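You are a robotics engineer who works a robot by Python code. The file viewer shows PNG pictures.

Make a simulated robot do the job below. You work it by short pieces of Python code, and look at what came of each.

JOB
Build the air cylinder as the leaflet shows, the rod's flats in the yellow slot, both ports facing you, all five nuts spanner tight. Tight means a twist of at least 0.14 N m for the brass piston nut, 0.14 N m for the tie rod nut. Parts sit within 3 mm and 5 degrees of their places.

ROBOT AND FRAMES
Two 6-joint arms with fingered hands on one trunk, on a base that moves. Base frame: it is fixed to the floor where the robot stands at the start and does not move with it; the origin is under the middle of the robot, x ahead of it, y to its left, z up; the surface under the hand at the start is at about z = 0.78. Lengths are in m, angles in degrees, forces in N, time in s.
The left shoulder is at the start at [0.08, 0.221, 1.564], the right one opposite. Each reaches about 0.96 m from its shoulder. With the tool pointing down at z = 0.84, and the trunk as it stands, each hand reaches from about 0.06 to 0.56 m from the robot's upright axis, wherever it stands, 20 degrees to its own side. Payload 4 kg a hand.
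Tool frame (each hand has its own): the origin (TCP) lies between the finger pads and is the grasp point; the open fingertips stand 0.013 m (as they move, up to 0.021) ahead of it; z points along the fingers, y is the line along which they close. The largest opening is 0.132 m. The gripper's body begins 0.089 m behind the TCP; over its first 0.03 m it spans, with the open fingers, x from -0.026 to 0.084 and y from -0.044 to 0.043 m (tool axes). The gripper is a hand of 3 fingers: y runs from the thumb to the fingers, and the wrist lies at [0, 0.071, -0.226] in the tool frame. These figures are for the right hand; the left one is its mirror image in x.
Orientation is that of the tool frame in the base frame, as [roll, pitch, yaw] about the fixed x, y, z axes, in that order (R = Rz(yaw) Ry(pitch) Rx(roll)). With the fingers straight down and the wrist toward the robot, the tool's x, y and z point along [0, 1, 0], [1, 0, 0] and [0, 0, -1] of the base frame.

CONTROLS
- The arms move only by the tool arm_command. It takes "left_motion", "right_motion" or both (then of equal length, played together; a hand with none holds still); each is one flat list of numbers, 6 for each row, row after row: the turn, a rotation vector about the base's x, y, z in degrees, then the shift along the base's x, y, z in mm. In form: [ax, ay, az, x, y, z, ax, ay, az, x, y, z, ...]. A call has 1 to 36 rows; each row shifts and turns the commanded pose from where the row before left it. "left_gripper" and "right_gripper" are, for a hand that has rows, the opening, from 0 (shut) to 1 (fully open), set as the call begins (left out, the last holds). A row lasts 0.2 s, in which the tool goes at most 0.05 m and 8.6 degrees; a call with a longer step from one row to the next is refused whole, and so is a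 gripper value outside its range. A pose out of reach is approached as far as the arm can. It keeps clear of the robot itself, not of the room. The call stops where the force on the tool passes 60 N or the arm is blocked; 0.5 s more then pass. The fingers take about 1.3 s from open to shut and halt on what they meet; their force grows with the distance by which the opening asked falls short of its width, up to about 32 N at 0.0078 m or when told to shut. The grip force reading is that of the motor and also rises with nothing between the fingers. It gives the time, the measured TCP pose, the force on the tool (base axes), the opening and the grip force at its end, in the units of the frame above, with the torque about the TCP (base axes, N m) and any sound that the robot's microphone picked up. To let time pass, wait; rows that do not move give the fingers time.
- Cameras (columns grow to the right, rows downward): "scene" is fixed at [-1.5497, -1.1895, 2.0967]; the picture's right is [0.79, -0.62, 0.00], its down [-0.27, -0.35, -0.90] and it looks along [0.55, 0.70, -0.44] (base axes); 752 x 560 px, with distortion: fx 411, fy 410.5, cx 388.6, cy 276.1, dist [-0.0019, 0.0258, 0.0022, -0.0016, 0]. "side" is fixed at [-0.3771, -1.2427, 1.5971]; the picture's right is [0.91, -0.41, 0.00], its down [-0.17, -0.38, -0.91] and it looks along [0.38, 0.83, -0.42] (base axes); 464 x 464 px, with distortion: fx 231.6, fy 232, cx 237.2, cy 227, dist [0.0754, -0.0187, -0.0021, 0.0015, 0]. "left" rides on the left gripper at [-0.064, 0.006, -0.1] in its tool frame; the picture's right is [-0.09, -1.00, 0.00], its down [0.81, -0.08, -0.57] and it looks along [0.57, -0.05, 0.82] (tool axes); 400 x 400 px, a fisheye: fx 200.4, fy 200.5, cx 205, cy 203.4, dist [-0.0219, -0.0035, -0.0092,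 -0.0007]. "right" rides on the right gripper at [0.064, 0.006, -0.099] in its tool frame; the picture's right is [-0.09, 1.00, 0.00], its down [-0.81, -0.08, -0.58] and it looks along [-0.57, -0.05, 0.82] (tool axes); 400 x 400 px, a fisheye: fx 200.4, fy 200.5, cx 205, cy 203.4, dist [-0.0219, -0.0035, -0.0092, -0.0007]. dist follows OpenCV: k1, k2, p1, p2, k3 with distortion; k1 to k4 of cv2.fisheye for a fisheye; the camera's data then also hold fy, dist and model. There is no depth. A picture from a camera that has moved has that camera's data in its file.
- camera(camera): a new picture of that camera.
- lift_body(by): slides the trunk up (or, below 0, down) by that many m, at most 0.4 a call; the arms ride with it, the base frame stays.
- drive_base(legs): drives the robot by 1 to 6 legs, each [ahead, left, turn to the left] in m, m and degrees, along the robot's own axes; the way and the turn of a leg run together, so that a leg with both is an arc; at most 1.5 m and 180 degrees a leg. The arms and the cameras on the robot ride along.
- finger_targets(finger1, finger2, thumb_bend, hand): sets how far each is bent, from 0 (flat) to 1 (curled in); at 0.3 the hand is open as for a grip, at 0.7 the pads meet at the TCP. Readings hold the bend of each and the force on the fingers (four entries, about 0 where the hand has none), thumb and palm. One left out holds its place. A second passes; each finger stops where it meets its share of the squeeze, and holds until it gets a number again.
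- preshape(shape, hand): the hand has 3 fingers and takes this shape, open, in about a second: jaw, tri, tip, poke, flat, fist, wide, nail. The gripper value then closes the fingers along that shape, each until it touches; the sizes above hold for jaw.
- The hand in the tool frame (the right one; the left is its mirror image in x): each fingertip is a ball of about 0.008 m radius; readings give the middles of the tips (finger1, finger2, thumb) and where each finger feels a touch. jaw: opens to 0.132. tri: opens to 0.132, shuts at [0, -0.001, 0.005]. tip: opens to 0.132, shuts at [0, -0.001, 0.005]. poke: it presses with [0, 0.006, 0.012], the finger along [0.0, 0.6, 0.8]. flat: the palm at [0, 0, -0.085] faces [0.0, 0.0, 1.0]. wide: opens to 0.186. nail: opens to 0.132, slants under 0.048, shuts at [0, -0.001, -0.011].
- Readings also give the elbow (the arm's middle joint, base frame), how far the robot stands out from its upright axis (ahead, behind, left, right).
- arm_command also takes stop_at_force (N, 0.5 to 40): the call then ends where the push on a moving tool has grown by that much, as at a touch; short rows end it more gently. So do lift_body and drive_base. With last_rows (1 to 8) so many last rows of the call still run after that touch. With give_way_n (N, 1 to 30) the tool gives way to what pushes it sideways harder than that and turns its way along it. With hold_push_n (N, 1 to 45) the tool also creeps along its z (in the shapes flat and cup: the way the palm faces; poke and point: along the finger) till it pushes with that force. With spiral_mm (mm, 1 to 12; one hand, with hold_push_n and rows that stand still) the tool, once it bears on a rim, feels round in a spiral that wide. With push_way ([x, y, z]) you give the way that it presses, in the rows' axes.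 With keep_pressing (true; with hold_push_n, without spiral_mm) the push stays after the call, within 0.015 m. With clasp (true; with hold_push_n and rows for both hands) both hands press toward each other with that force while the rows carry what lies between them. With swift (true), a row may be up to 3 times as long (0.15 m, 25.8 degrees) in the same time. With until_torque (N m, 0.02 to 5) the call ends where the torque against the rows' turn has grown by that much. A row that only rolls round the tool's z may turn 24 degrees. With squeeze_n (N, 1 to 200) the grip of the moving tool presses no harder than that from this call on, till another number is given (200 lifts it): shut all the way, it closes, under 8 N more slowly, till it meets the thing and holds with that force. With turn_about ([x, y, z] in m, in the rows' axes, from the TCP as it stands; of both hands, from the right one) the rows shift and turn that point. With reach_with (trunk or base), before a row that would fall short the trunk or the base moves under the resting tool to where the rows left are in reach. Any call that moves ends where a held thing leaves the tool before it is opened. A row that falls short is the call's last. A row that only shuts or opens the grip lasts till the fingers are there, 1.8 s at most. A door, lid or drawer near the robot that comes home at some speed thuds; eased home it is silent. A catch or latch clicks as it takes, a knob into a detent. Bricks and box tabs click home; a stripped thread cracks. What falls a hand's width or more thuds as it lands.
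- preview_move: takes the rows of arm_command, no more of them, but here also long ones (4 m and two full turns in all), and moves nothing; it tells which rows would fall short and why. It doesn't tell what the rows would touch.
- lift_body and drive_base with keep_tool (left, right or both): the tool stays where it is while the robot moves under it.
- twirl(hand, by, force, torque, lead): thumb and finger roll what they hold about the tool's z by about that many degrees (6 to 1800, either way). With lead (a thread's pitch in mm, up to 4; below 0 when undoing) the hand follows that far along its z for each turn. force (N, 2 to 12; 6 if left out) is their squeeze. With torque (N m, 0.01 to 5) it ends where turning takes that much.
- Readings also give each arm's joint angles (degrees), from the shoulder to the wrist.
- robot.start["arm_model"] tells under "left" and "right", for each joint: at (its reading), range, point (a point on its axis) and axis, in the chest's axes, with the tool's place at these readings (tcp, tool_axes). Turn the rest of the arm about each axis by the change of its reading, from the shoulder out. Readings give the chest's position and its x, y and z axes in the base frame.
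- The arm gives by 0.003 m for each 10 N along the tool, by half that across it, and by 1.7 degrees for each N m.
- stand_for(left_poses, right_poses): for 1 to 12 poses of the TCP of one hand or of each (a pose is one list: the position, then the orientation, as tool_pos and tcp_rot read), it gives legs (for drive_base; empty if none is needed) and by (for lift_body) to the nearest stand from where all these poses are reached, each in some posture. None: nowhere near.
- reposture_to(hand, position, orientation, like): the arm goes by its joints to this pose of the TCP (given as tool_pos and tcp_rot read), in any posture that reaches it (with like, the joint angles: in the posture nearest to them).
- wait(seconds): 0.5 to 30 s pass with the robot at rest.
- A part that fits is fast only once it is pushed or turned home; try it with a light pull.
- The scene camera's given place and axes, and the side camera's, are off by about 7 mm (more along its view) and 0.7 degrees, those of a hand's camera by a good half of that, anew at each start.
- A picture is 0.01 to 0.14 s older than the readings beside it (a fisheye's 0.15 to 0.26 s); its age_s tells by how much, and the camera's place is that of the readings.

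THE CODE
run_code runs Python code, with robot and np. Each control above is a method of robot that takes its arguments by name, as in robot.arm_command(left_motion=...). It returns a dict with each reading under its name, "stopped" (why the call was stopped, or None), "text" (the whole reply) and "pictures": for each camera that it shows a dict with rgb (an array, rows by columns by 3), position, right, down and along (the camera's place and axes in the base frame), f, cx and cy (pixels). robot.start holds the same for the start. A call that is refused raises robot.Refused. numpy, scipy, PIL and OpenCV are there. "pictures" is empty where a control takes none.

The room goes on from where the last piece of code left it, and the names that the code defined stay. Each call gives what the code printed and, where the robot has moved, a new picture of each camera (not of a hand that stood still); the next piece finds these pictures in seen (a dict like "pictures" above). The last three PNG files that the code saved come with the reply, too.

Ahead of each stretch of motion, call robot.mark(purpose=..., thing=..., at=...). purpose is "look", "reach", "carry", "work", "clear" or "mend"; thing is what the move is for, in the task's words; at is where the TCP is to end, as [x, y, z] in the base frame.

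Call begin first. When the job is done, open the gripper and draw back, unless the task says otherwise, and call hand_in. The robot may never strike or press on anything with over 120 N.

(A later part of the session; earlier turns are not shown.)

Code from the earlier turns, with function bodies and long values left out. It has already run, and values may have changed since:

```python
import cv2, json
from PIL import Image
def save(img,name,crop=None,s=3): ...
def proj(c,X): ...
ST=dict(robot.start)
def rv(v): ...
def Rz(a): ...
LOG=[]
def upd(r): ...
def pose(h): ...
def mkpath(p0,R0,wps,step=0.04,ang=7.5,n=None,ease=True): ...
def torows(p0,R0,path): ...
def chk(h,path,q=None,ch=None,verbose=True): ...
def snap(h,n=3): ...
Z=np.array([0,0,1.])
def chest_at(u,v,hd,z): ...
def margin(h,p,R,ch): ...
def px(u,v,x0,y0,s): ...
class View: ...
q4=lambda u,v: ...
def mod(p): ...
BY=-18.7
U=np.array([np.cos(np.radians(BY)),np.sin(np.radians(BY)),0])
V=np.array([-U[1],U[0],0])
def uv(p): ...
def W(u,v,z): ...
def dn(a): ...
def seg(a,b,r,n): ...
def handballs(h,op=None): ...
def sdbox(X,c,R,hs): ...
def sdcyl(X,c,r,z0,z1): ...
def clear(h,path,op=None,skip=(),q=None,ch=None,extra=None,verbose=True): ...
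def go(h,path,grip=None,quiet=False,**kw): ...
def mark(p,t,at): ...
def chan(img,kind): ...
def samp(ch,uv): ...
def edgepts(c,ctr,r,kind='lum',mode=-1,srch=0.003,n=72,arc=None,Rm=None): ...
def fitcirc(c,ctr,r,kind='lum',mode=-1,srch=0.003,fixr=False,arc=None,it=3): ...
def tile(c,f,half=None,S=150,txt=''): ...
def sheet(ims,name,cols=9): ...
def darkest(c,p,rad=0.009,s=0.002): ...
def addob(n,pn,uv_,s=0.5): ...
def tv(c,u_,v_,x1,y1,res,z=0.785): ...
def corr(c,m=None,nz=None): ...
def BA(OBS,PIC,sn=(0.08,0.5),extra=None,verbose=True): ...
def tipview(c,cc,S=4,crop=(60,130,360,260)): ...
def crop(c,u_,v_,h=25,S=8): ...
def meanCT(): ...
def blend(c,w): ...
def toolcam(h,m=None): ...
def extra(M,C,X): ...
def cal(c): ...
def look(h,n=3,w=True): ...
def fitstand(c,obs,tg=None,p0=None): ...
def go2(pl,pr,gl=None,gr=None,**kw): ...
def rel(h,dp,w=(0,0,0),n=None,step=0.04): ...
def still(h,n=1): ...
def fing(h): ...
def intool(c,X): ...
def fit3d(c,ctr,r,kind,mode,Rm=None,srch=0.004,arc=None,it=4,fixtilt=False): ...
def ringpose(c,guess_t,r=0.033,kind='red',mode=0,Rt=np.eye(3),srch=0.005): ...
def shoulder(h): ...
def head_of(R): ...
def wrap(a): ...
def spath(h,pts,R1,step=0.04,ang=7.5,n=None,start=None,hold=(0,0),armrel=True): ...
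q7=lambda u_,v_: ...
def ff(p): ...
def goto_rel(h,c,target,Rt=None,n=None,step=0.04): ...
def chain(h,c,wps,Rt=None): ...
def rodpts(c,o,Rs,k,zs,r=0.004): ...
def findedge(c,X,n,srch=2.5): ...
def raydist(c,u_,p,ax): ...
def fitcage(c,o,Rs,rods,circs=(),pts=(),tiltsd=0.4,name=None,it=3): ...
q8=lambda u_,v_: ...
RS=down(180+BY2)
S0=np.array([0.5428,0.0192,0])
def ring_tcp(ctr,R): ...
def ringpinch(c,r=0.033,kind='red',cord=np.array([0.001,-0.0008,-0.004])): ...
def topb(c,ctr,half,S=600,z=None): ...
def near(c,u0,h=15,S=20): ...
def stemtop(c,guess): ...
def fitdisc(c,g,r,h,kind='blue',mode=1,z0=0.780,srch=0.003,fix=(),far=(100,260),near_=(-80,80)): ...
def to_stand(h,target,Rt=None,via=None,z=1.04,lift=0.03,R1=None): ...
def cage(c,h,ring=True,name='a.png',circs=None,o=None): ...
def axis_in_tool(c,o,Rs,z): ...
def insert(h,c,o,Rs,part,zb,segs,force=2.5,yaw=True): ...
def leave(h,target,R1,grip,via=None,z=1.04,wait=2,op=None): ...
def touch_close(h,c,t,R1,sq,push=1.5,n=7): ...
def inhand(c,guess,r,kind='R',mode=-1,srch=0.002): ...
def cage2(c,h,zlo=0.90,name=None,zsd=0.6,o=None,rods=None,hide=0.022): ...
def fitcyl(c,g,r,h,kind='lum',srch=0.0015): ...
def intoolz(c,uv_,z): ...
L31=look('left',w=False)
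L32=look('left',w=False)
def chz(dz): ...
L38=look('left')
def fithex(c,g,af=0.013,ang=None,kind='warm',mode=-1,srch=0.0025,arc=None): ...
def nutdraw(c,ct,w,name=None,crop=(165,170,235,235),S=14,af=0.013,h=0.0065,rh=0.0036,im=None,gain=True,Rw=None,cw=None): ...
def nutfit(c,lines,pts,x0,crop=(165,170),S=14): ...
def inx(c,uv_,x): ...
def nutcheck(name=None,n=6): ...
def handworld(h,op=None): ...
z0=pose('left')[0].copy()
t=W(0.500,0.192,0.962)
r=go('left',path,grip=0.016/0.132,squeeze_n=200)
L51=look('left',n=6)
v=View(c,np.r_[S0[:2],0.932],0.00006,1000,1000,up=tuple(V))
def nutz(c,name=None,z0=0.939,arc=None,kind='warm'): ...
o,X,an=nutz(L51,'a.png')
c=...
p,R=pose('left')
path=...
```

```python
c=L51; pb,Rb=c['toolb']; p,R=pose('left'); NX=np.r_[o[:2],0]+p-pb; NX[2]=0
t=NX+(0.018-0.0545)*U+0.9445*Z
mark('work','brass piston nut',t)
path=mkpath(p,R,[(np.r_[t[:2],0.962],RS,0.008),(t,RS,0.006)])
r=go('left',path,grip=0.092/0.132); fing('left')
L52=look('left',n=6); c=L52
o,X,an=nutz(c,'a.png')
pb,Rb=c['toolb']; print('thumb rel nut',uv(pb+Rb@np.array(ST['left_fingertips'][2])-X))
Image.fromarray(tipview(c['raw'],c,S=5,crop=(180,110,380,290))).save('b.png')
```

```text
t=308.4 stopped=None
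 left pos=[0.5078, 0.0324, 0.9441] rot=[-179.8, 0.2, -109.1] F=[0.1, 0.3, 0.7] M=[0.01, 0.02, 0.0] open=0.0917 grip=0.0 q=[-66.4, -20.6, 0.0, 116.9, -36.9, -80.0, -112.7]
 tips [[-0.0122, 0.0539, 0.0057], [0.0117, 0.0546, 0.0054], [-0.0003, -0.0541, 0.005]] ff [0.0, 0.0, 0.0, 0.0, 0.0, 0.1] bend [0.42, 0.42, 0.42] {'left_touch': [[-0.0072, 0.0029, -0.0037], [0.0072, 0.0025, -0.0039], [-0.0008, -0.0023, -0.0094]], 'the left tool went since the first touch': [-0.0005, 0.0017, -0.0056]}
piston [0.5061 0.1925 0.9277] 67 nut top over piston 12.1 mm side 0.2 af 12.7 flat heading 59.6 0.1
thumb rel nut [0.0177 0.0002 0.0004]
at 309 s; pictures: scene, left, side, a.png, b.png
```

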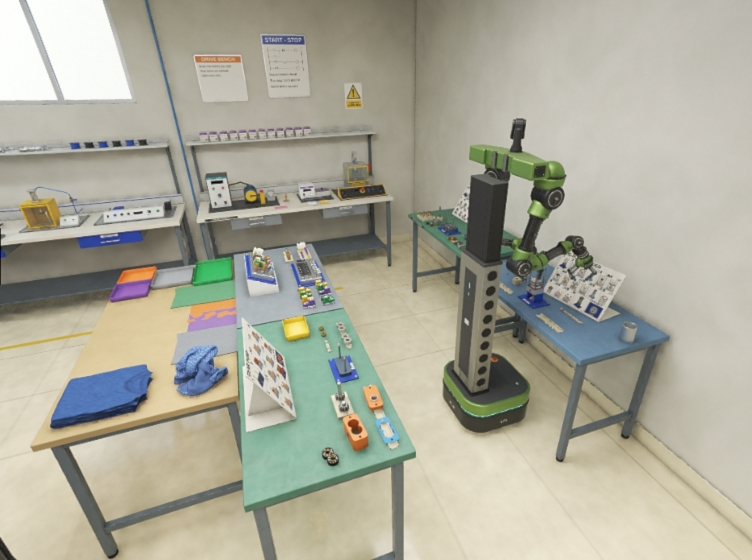

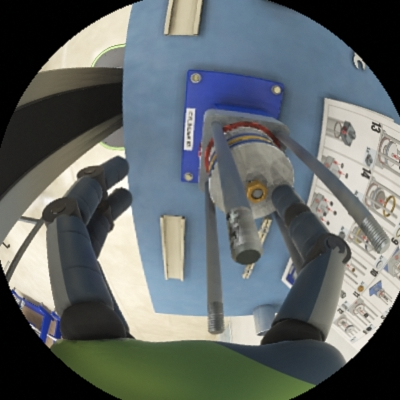

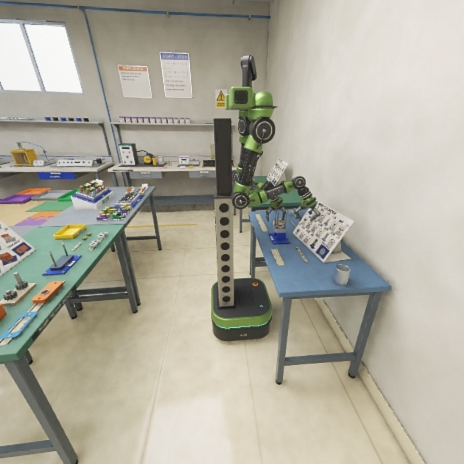

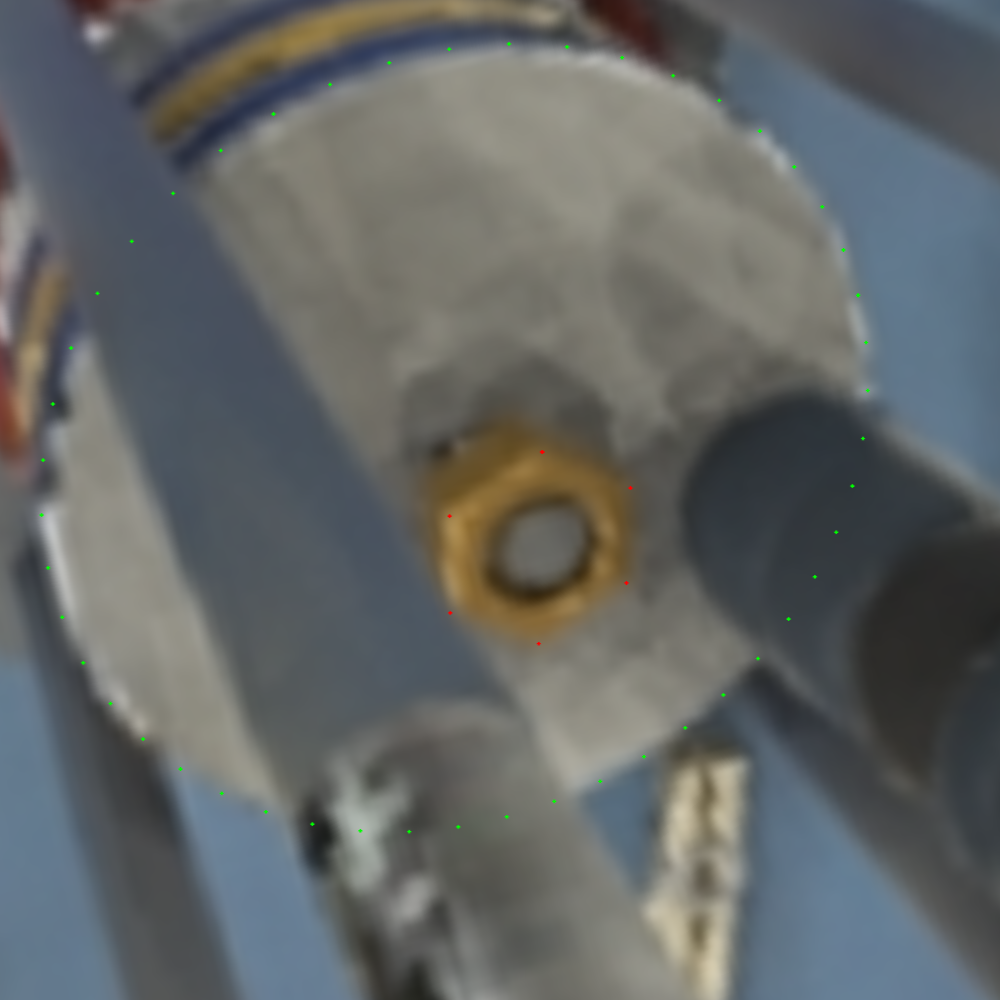

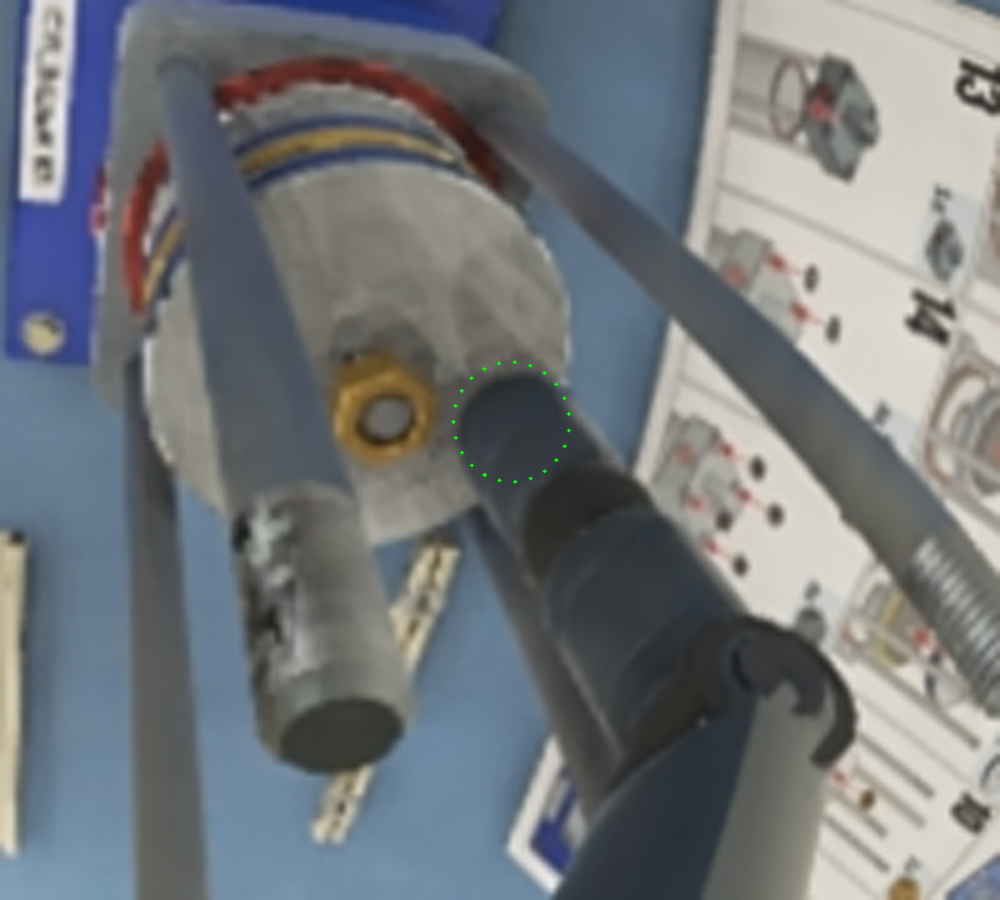

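```python
p,R=pose('left'); rel0=pb+Rb@np.array([0,-0.0542,0.0045])-X
C0=p-rel0; C0[2]=p[2]   # TCP with the thumb on the nut's axis
def orb(ph,r,dz=0): return (C0+r*(np.cos(np.radians(ph))*U+np.sin(np.radians(ph))*V)+dz*Z,R)
r=go('left',[orb(5,0.0152),orb(0,0.0130),orb(-20,0.0128),orb(-40,0.0128)],squeeze_n=5); fing('left')
L53=look('left',n=6); c=L53; print(uv(ST['left_mean force']))
o,X,an=nutz(c,'a.png')
pb,Rb=c['toolb']; print('thumb rel nut',uv(pb+Rb@np.array(ST['left_fingertips'][2])-X),'fk',uv(pose('left')[0]-C0))
```

```text
t=310.0 stopped=None
 left pos=[0.4988, 0.0273, 0.9445] rot=[-179.7, 0.2, -109.1] F=[0.1, -0.5, -0.4] M=[0.0, -0.04, -0.03] open=0.0919 grip=0.0 q=[-68.8, -20.0, 0.0, 116.4, -37.5, -81.5, -110.9]
 tips [[-0.0122, 0.0539, 0.0057], [0.0117, 0.0546, 0.0054], [0.0, -0.0566, 0.0038]] ff [0.0, 0.0, 0.1, 0.0, 0.4, 0.0] bend [0.42, 0.42, 0.42] {'left_touch': [[-0.0072, 0.0029, -0.0037], [0.0072, 0.0025, -0.0039], [-0.0008, -0.0023, -0.0094]], 'the left tool went since the first touch': [-0.0005, 0.0017, -0.0056]}
[0.4641 0.1571 0.23  ]
piston [0.5065 0.1919 0.9271] 79 nut top over piston 17.8 mm side 2.5 af 9.5 flat heading 3.9 0.41
thumb rel nut [ 0.011  -0.0099 -0.0037] fk [ 0.0112 -0.0082  0.0006]
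at 311 s; pictures: scene, left, side, a.png
```

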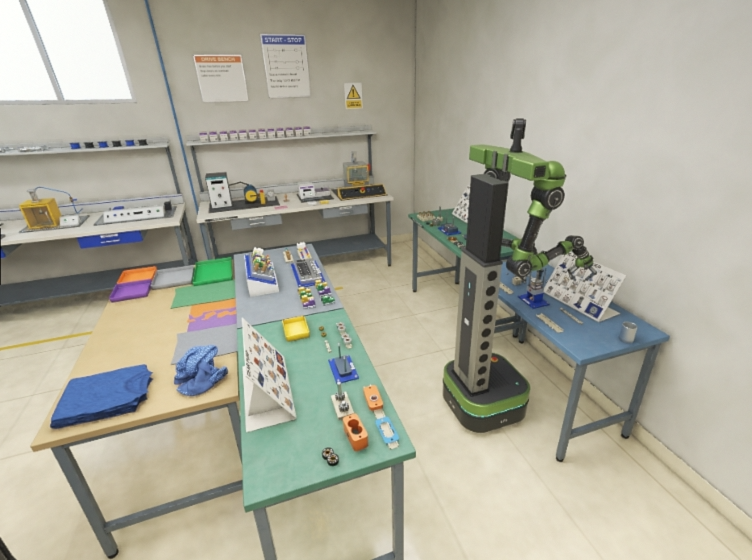

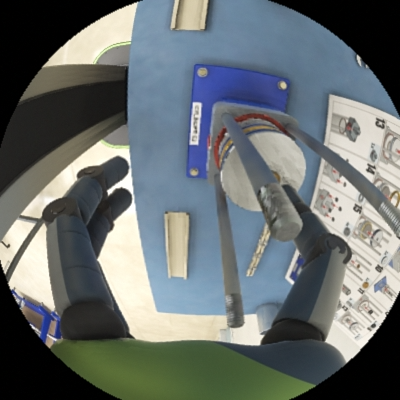

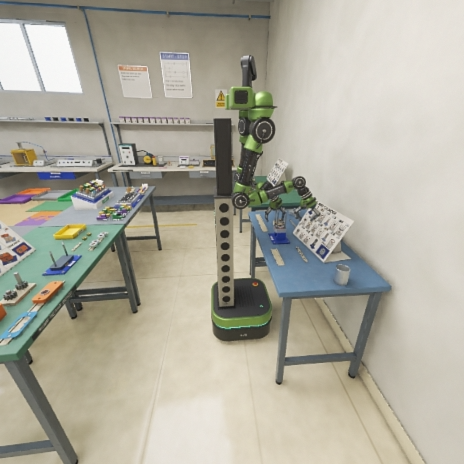

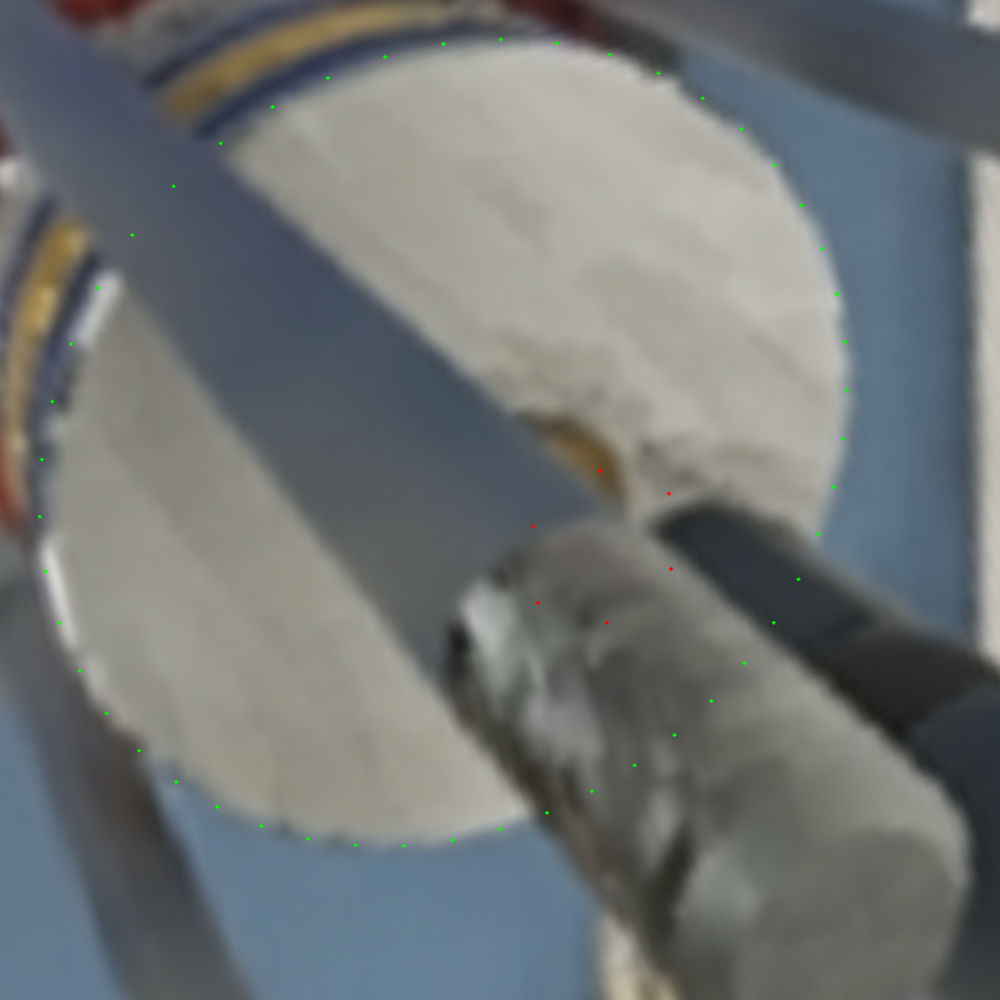

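```python
def rad(ph,f=0.011,s=0.0127,b=0.015):
    c_=np.cos(np.radians(ph)); return s+(f-s)*c_**2 if c_>0 else s+(b-s)*c_**2
path=[orb(ph,rad(ph)) for ph in np.arange(-65,-341,-25)]
r=go('left',path); fing('left')
L54=look('left',n=6); c=L54; print(uv(ST['left_mean force']))
o,X,an=nutz(c,'a.png')
pb,Rb=c['toolb']; print('thumb rel nut',uv(pb+Rb@np.array(ST['left_fingertips'][2])-X),'fk',uv(pose('left')[0]-C0),'cmd',uv(path[-1][0]-C0))
```

```text
t=313.6 stopped=None
 left pos=[0.5008, 0.0387, 0.9429] rot=[-179.9, 0.4, -109.0] F=[1.5, 1.6, 1.5] M=[-0.02, -0.03, 0.12] open=0.093 grip=0.0 q=[-67.9, -21.7, 0.0, 117.5, -37.3, -80.7, -111.3]
 tips [[-0.0122, 0.0539, 0.0057], [0.0117, 0.0546, 0.0054], [-0.0004, -0.0585, 0.0031]] ff [0.0, 0.0, 0.1, 0.0, 2.4, 0.0] bend [0.42, 0.42, 0.42] {'left_touch': [None, None, [0.0033, -0.0515, 0.0045]], 'the left tool went since the first touch': [-0.0005, 0.0017, -0.0056]}
[2.2137 2.0373 0.52  ]
piston [0.5075 0.1908 0.9269] 68 nut top over piston 13.1 mm side 0.2 af 10.7 flat heading 41.9 0.15
thumb rel nut [0.0115 0.0055 0.0007] fk [0.0105 0.0046 0.    ] cmd [0.0105 0.0038 0.    ]
at 314 s; pictures: scene, left, side, a.png
```

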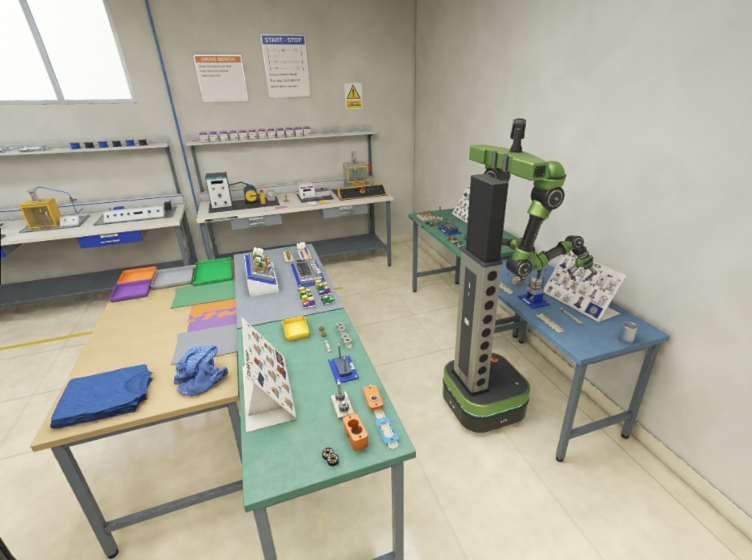

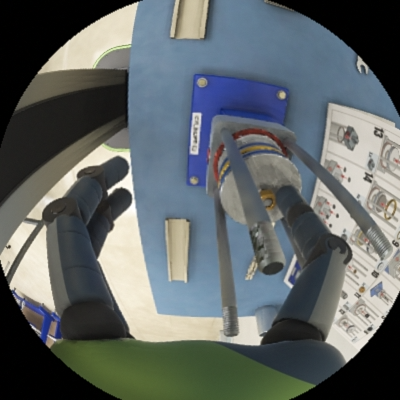

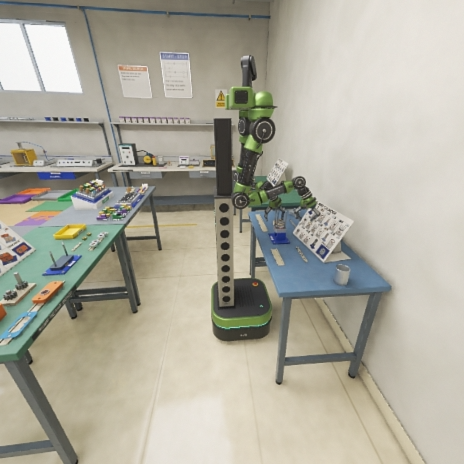

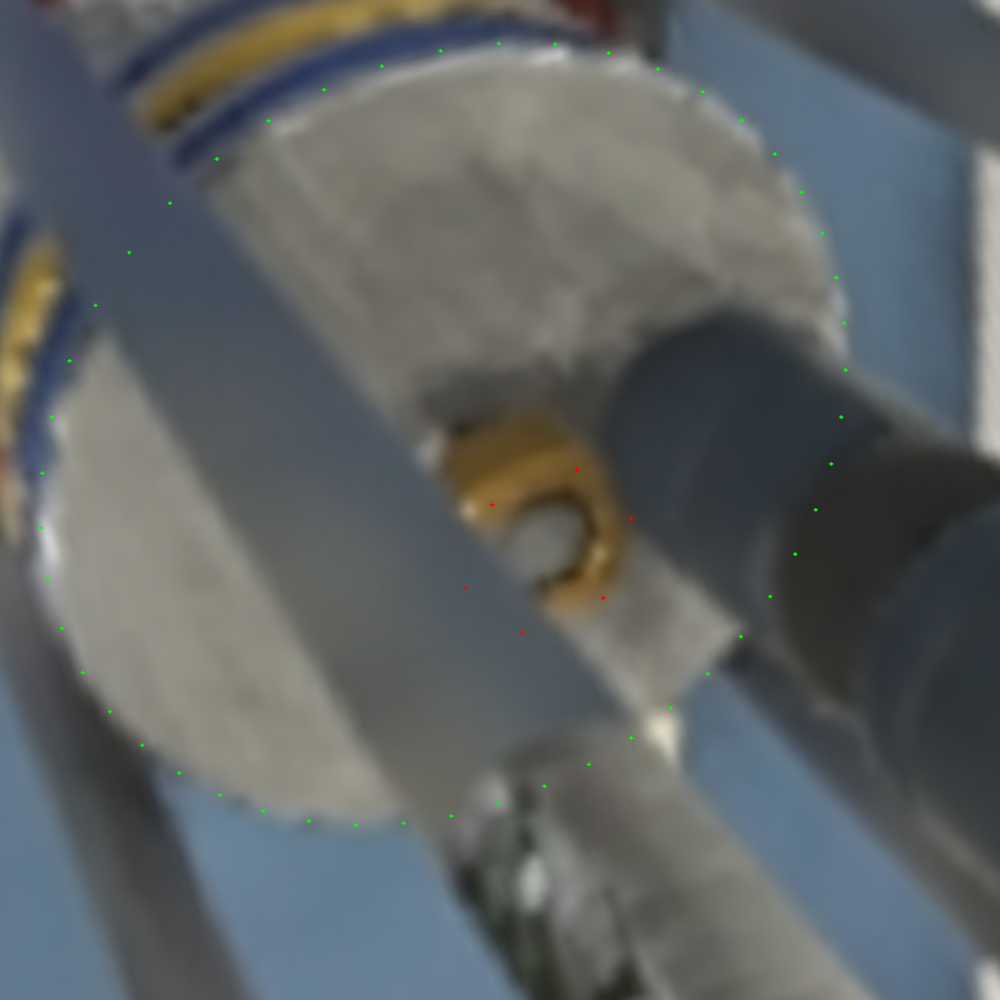

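```python
path=[orb(ph,rad(ph)) for ph in np.arange(-10,-731,-30)]+[orb(-10,0.018)]
r=go('left',path); fing('left')
L55=look('left',n=6); c=L55; print(uv(ST['left_mean force']))
o,X,an=nutz(c,'a.png',z0=0.937)
```

```text
t=319.9 stopped=None
 left pos=[0.5052, 0.0286, 0.944] rot=[-179.9, 0.0, -109.3] F=[0.0, 0.5, -0.9] M=[-0.01, 0.02, 0.0] open=0.0925 grip=0.0 q=[-66.7, -20.3, 0.0, 116.5, -36.6, -79.8, -112.5]
 tips [[-0.0122, 0.0539, 0.0057], [0.0117, 0.0546, 0.0054], [-0.0002, -0.0562, 0.004]] ff [0.0, 0.0, 0.1, 0.0, 0.0, 0.0] bend [0.42, 0.42, 0.42] {'left_touch': [None, None, [0.004, -0.0507, 0.0057]], 'the left tool went since the first touch': [-0.0005, 0.0017, -0.0056]}
[-0.0934 -0.3167  0.51  ]
piston [0.5066 0.1918 0.928 ] 70 nut top over piston 10.8 mm side 0.6 af 12.6 flat heading 47.2 0.12
at 320 s; pictures: scene, left, side, a.png
```

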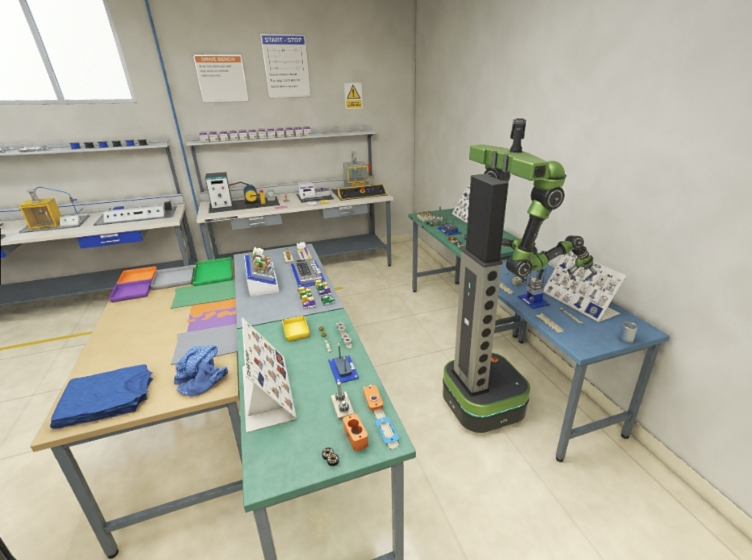

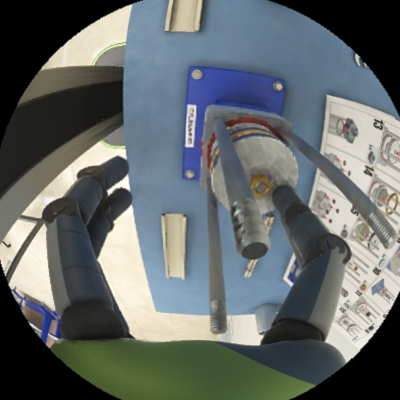

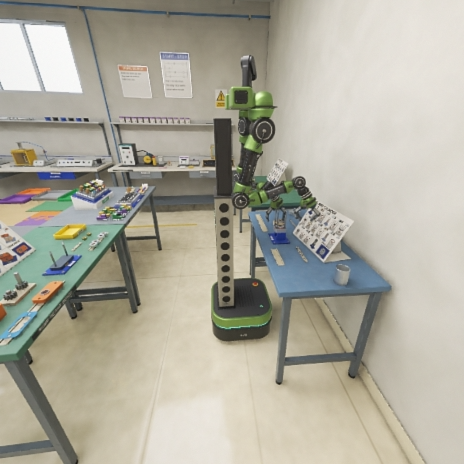

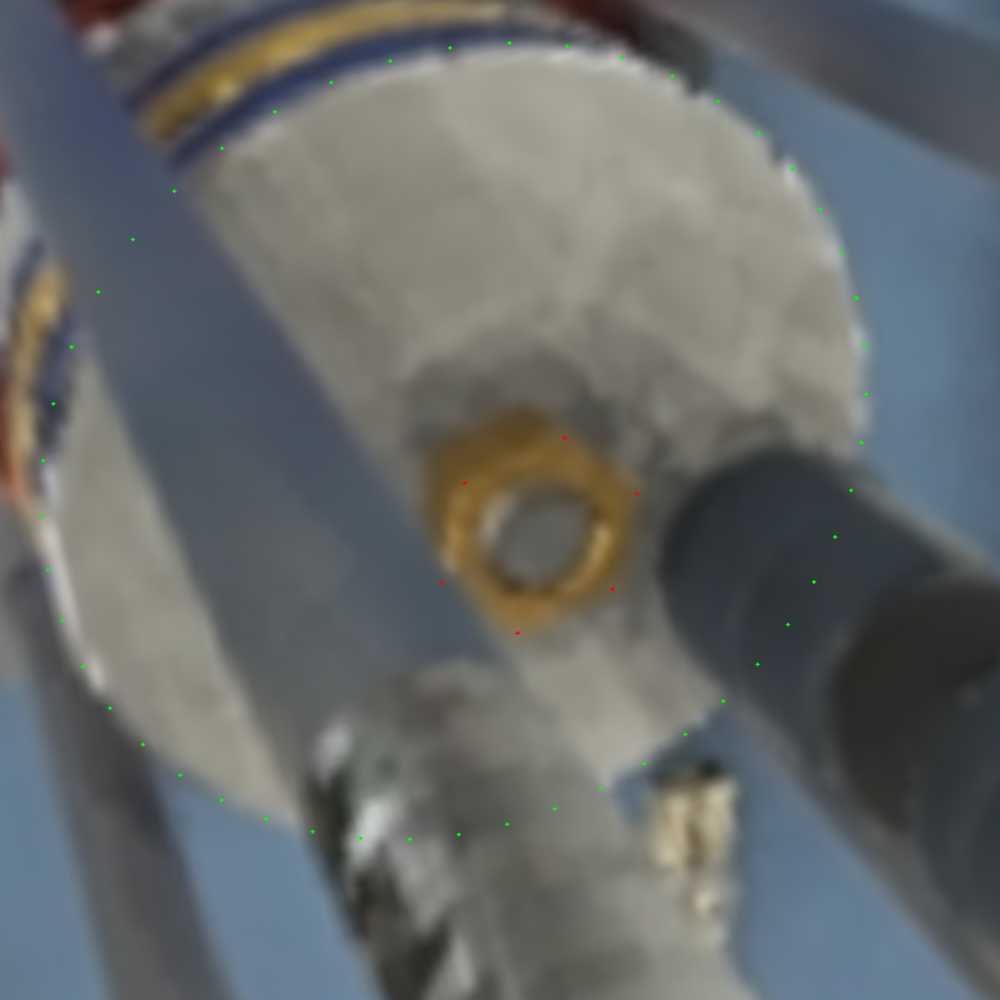

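```python
kw=dict(f=0.0105,s=0.012,b=0.0135)
r=go('left',[orb(ph,rad(ph,**kw),-0.0007) for ph in (-15,-40,-65,-90)],quiet=True); print(uv(ST['left_force']),ST['left_finger forces'],uv(pose('left')[0]-C0),ST['left_touch'])
r=go('left',[orb(ph,rad(ph,**kw),-0.0007) for ph in (-120,-150,-180)],quiet=True); print(uv(ST['left_force']),ST['left_finger forces'],uv(pose('left')[0]-C0),ST['left_touch'])
r=go('left',[orb(ph,rad(ph,**kw),-0.0007) for ph in (-210,-240,-270)],quiet=True); print(uv(ST['left_force']),ST['left_finger forces'],uv(pose('left')[0]-C0),ST['left_touch'])
```

```text
[ 1.3349 -1.4485  0.2   ] [0.1, 0.0, 0.1, 0.0, 3.0, 0.0] [ 0.0004 -0.0126 -0.0004] [None, None, [-0.0072, -0.0529, 0.0066]]
[ 0.1239  0.5698 -0.1   ] [0.0, 0.0, 0.0, 0.0, 0.3, 0.0] [-0.0141  0.0003 -0.0012] [None, None, [-0.0072, -0.0529, 0.0066]]
[-0.255   0.4415  0.5   ] [0.0, 0.0, 0.0, 0.0, 0.8, 0.1] [0.0004 0.0132 0.0008] [None, None, [0.008, -0.0573, 0.0063]]
at 324 s; pictures: scene, left, side
```

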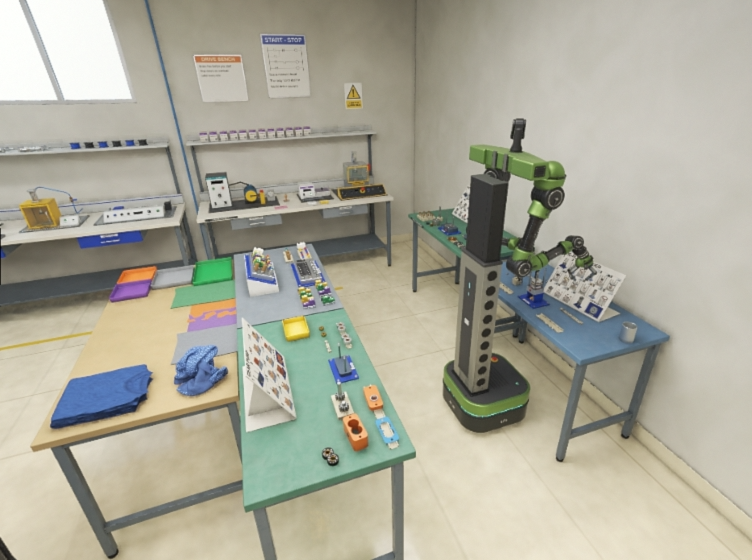

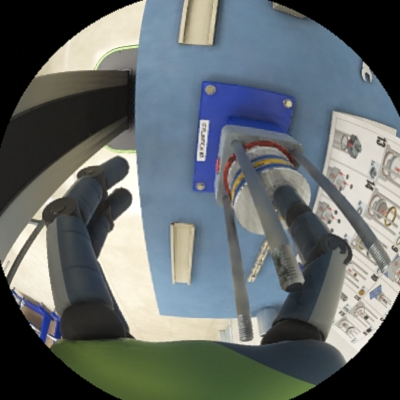

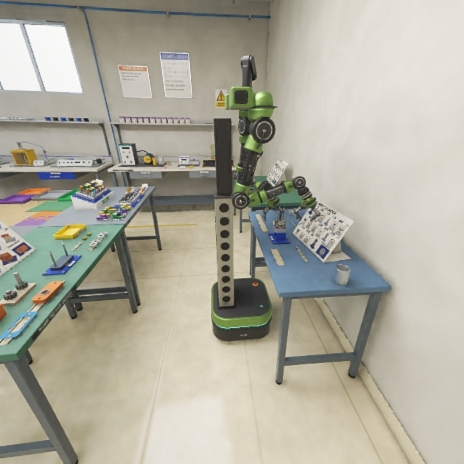

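```python
C0=C0-0.0004*V
kw=dict(f=0.0095,s=0.0106,b=0.0112)
path=[orb(ph,rad(ph,**kw),-0.001) for ph in np.arange(-298,-1091,-24)]+[orb(-15,0.018,-0.001)]
r=go('left',path); fing('left')
L56=look('left',n=6); c=L56; print(uv(ST['left_mean force']))
o,X,an=nutz(c,'a.png',z0=0.936)
```

```text
t=331.9 stopped=None
 left pos=[0.5054, 0.0263, 0.9424] rot=[179.9, -0.1, -108.9] F=[0.1, 0.2, 0.4] M=[-0.01, -0.02, -0.03] open=0.0933 grip=0.0 q=[-67.0, -20.0, 0.0, 116.0, -36.9, -80.0, -111.9]
 tips [[-0.0122, 0.0539, 0.0057], [0.0117, 0.0546, 0.0054], [0.001, -0.056, 0.0041]] ff [0.0, 0.0, 0.0, 0.1, 0.0, 0.1] bend [0.42, 0.42, 0.42] {'left_touch': [None, None, [0.008, -0.0573, 0.0063]], 'the left tool went since the first touch': [-0.0005, 0.0017, -0.0056]}
[ 0.3228 -0.0491  0.14  ]
piston [0.512  0.1904 0.9261] 77 nut top over piston 10.0 mm side 0.1 af 12.6 flat heading 43.7 0.16
at 332 s; pictures: scene, left, side, a.png
```

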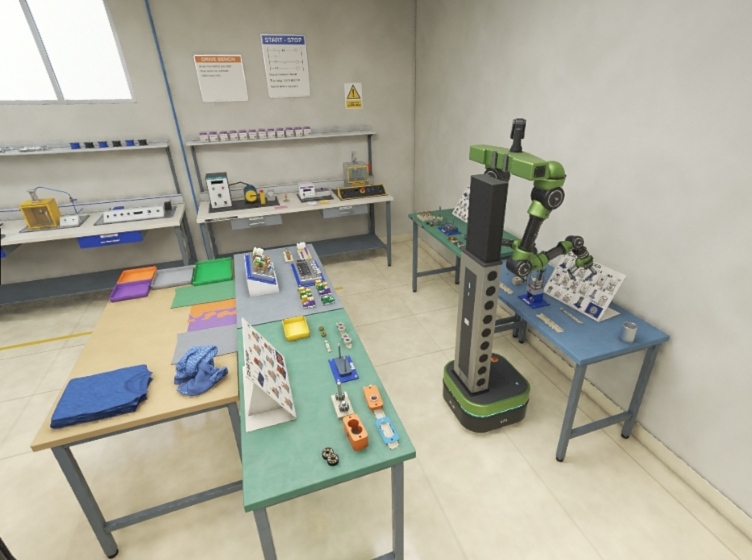

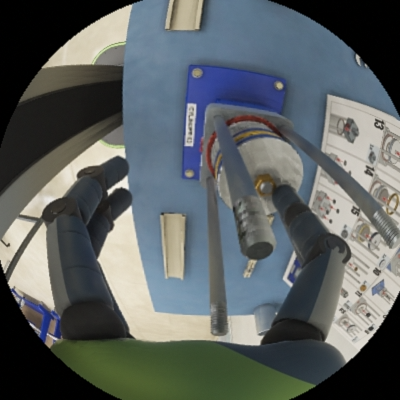

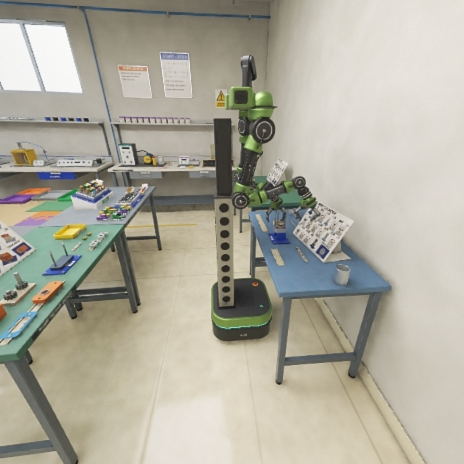

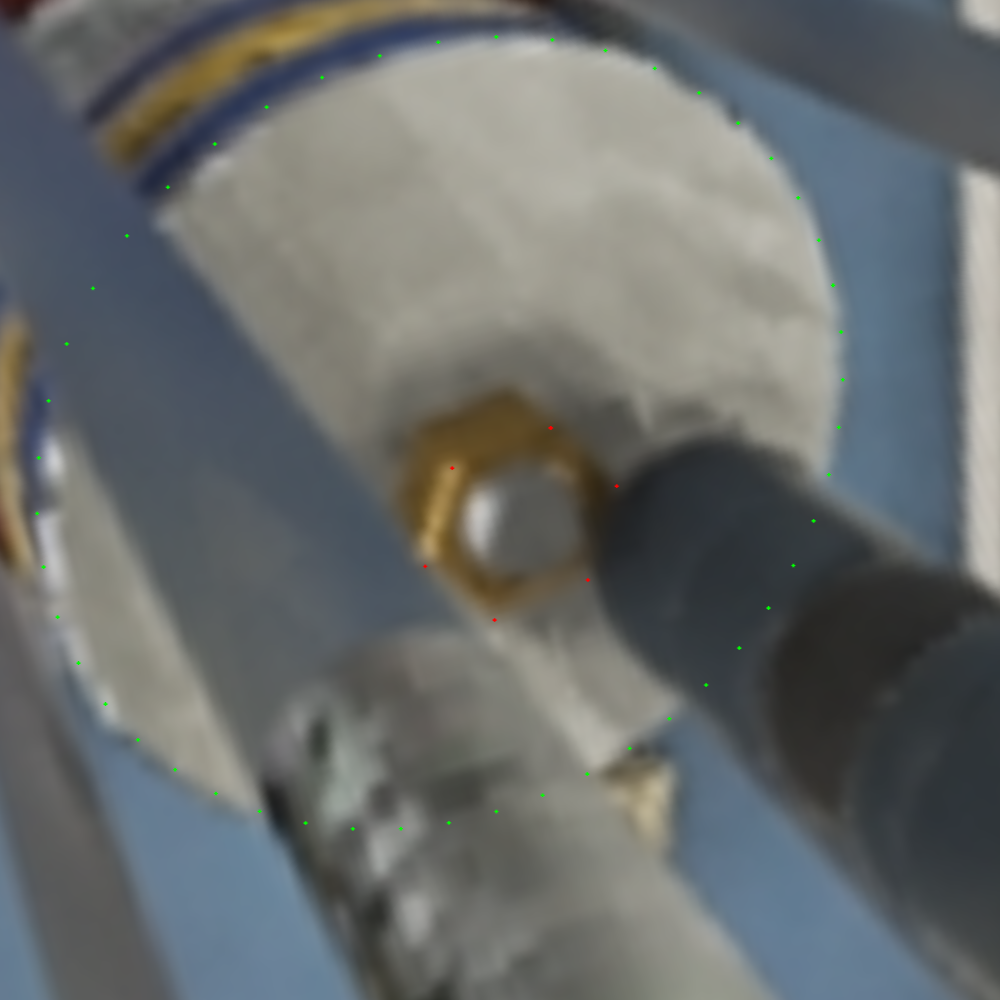

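```python
ims=[]
for c in (L52,L55,L56):
    f=fit3d(c,np.r_[S0[:2],0.927]+(0.004*U if c is L56 else 0),0.031,'lum',2,srch=0.003); print(uv(f['c']),np.round(np.degrees(uv(f['R'][:,2])[:2]),1),f['rms'],f['n'])
    v=View(c,np.r_[S0[:2],0.905],0.00018,660,900,up=(0,0,1)); v.circ(np.r_[S0[:2],0.884],0.035); v.circ(np.r_[S0[:2],0.927],0.031,(255,0,0)); ims.append(v.im)
sheet(ims,'a.png',3)
cs=snap('side',4); ims=[]
R43=look('right',w=False); save(R43['rgb'],'b.png',(240,130,340,230),8)
```

```text
[0.5061 0.1923 0.9271] [1.5 1.5] 0.16078897528076613 68
[0.5065 0.1918 0.928 ] [-0.5 -0.4] 0.11465305176420679 71
[0.5116 0.1908 0.9278] [ 2.5 -0.9] 0.13282202247495364 76
at 332 s; pictures: a.png, b.png
```

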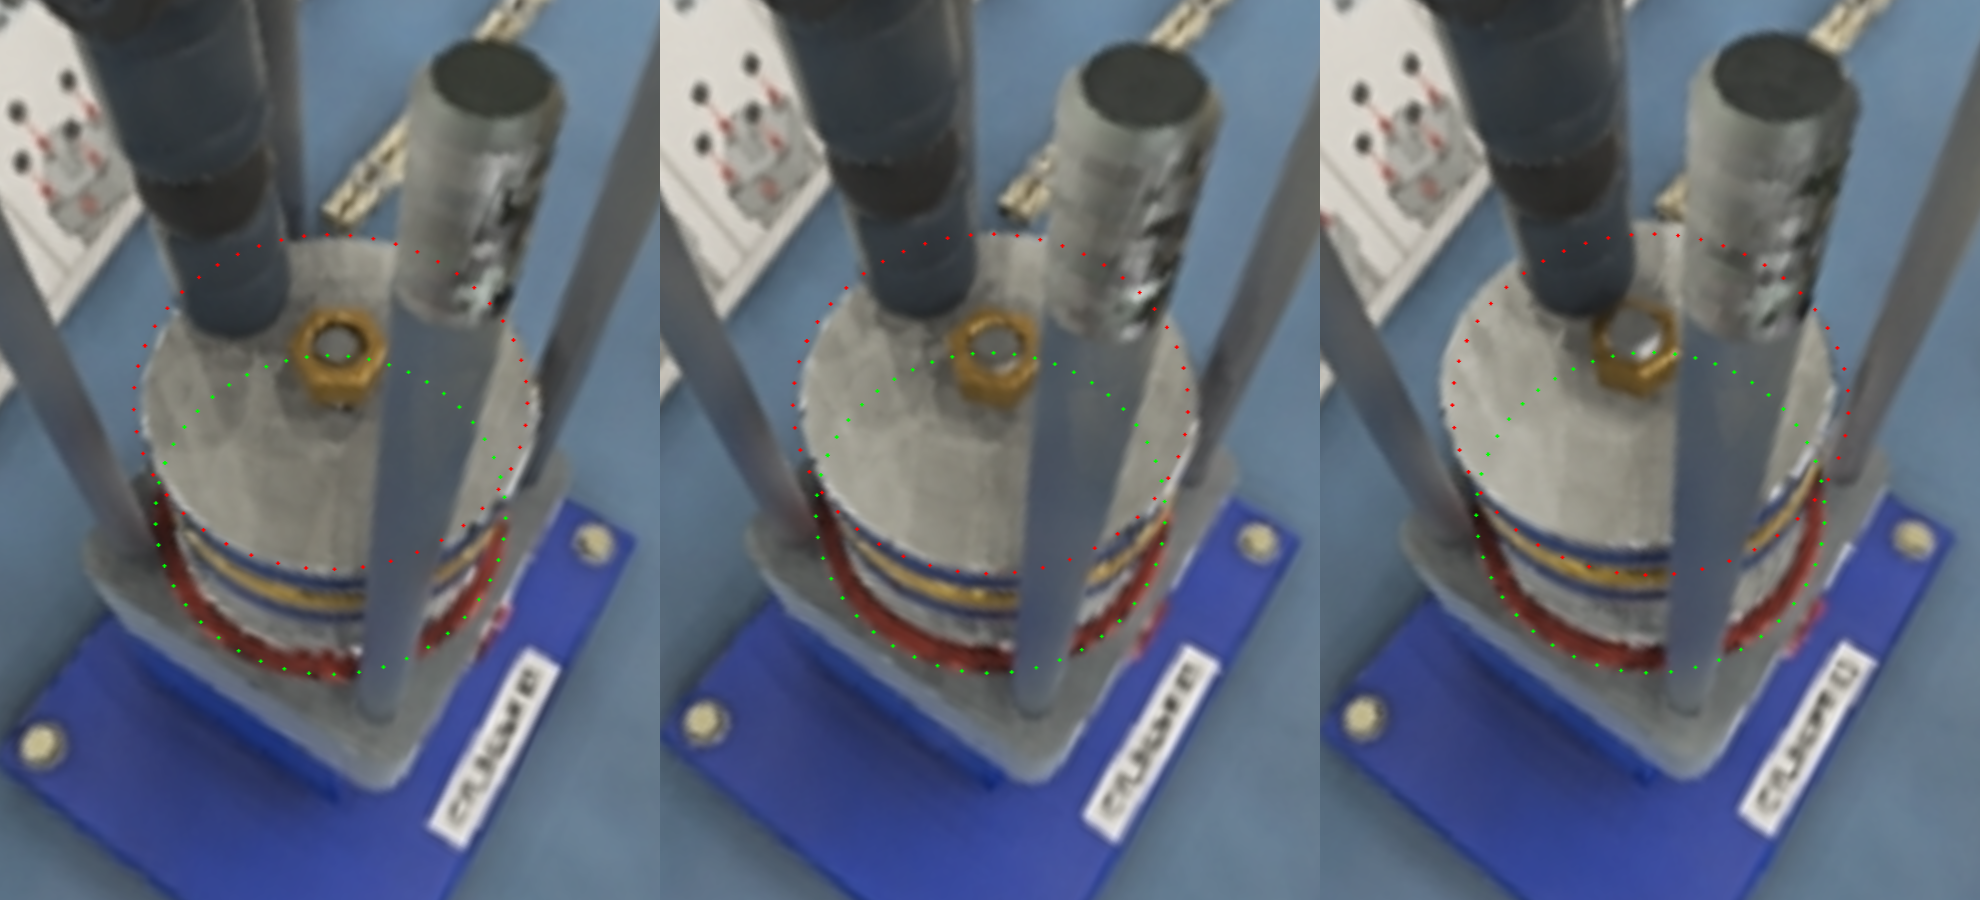

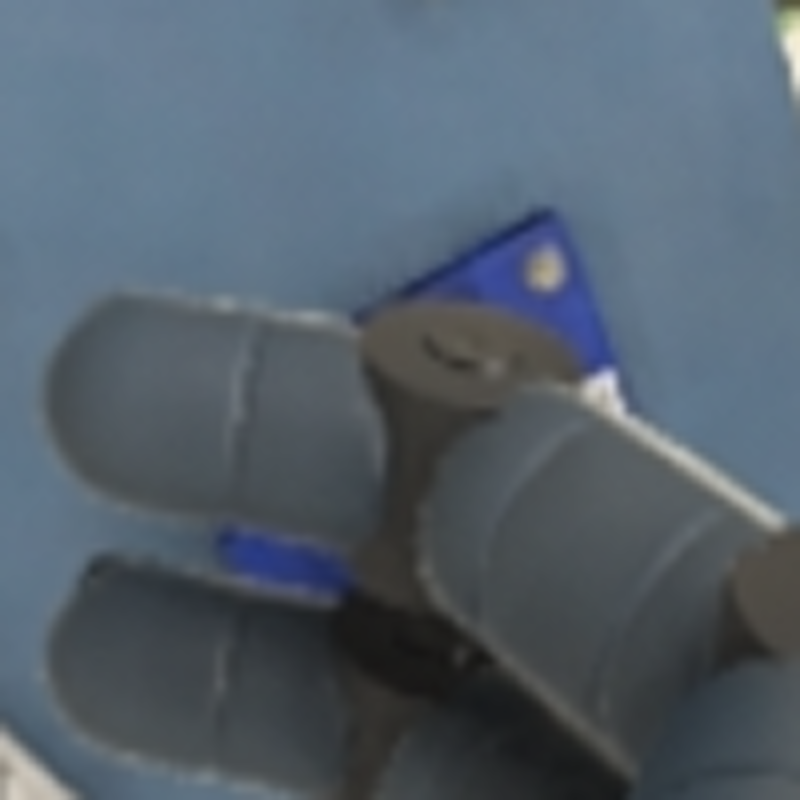

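```python
T=np.r_[S0[:2],0.805]; cand=[]
for i,c_ in enumerate(LOG):
    if 'tips' not in c_: continue
    cc=cal(c_); d=T-cc['position']; u_=proj(cc,T); el=np.degrees(np.arcsin(-d[2]/np.linalg.norm(d)))
    if np.hypot(*(u_-[205,203]))<205 and 3<u_[0]<397 and 3<u_[1]<325 and el<55: cand.append((np.linalg.norm(d),i,el))
cand.sort(); print([(round(a,2),i,round(e)) for a,i,e in cand])
ims=[]
for a,i,e in cand[:24]:
    v=View(cal(LOG[i]),T+0.02*Z,0.0005,300,300); cv2.putText(v.im,'%d t%.0f'%(i,LOG[i]['t']),(5,20),0,0.6,(255,0,0),2); ims.append(v.im)
sheet(ims,'a.png',6)
```

```text
[(np.float64(0.32), 44, 34), (np.float64(0.33), 4, 49), (np.float64(0.33), 37, 33), (np.float64(0.34), 51, 16), (np.float64(0.35), 45, 32), (np.float64(0.35), 91, 28), (np.float64(0.36), 46, 23), (np.float64(0.36), 50, 23), (np.float64(0.37), 38, 41), (np.float64(0.37), 36, 42), (np.float64(0.37), 28, 42), (np.float64(0.39), 43, 48), (np.float64(0.4), 41, 45), (np.float64(0.42), 56, 17), (np.float64(0.45), 113, 47), (np.float64(0.45), 89, 47), (np.float64(0.46), 26, 40), (np.float64(0.46), 22, 40), (np.float64(0.56), 5, 41), (np.float64(0.63), 6, 36), (np.float64(0.63), 7, 36)]
at 332 s; pictures: a.png
```

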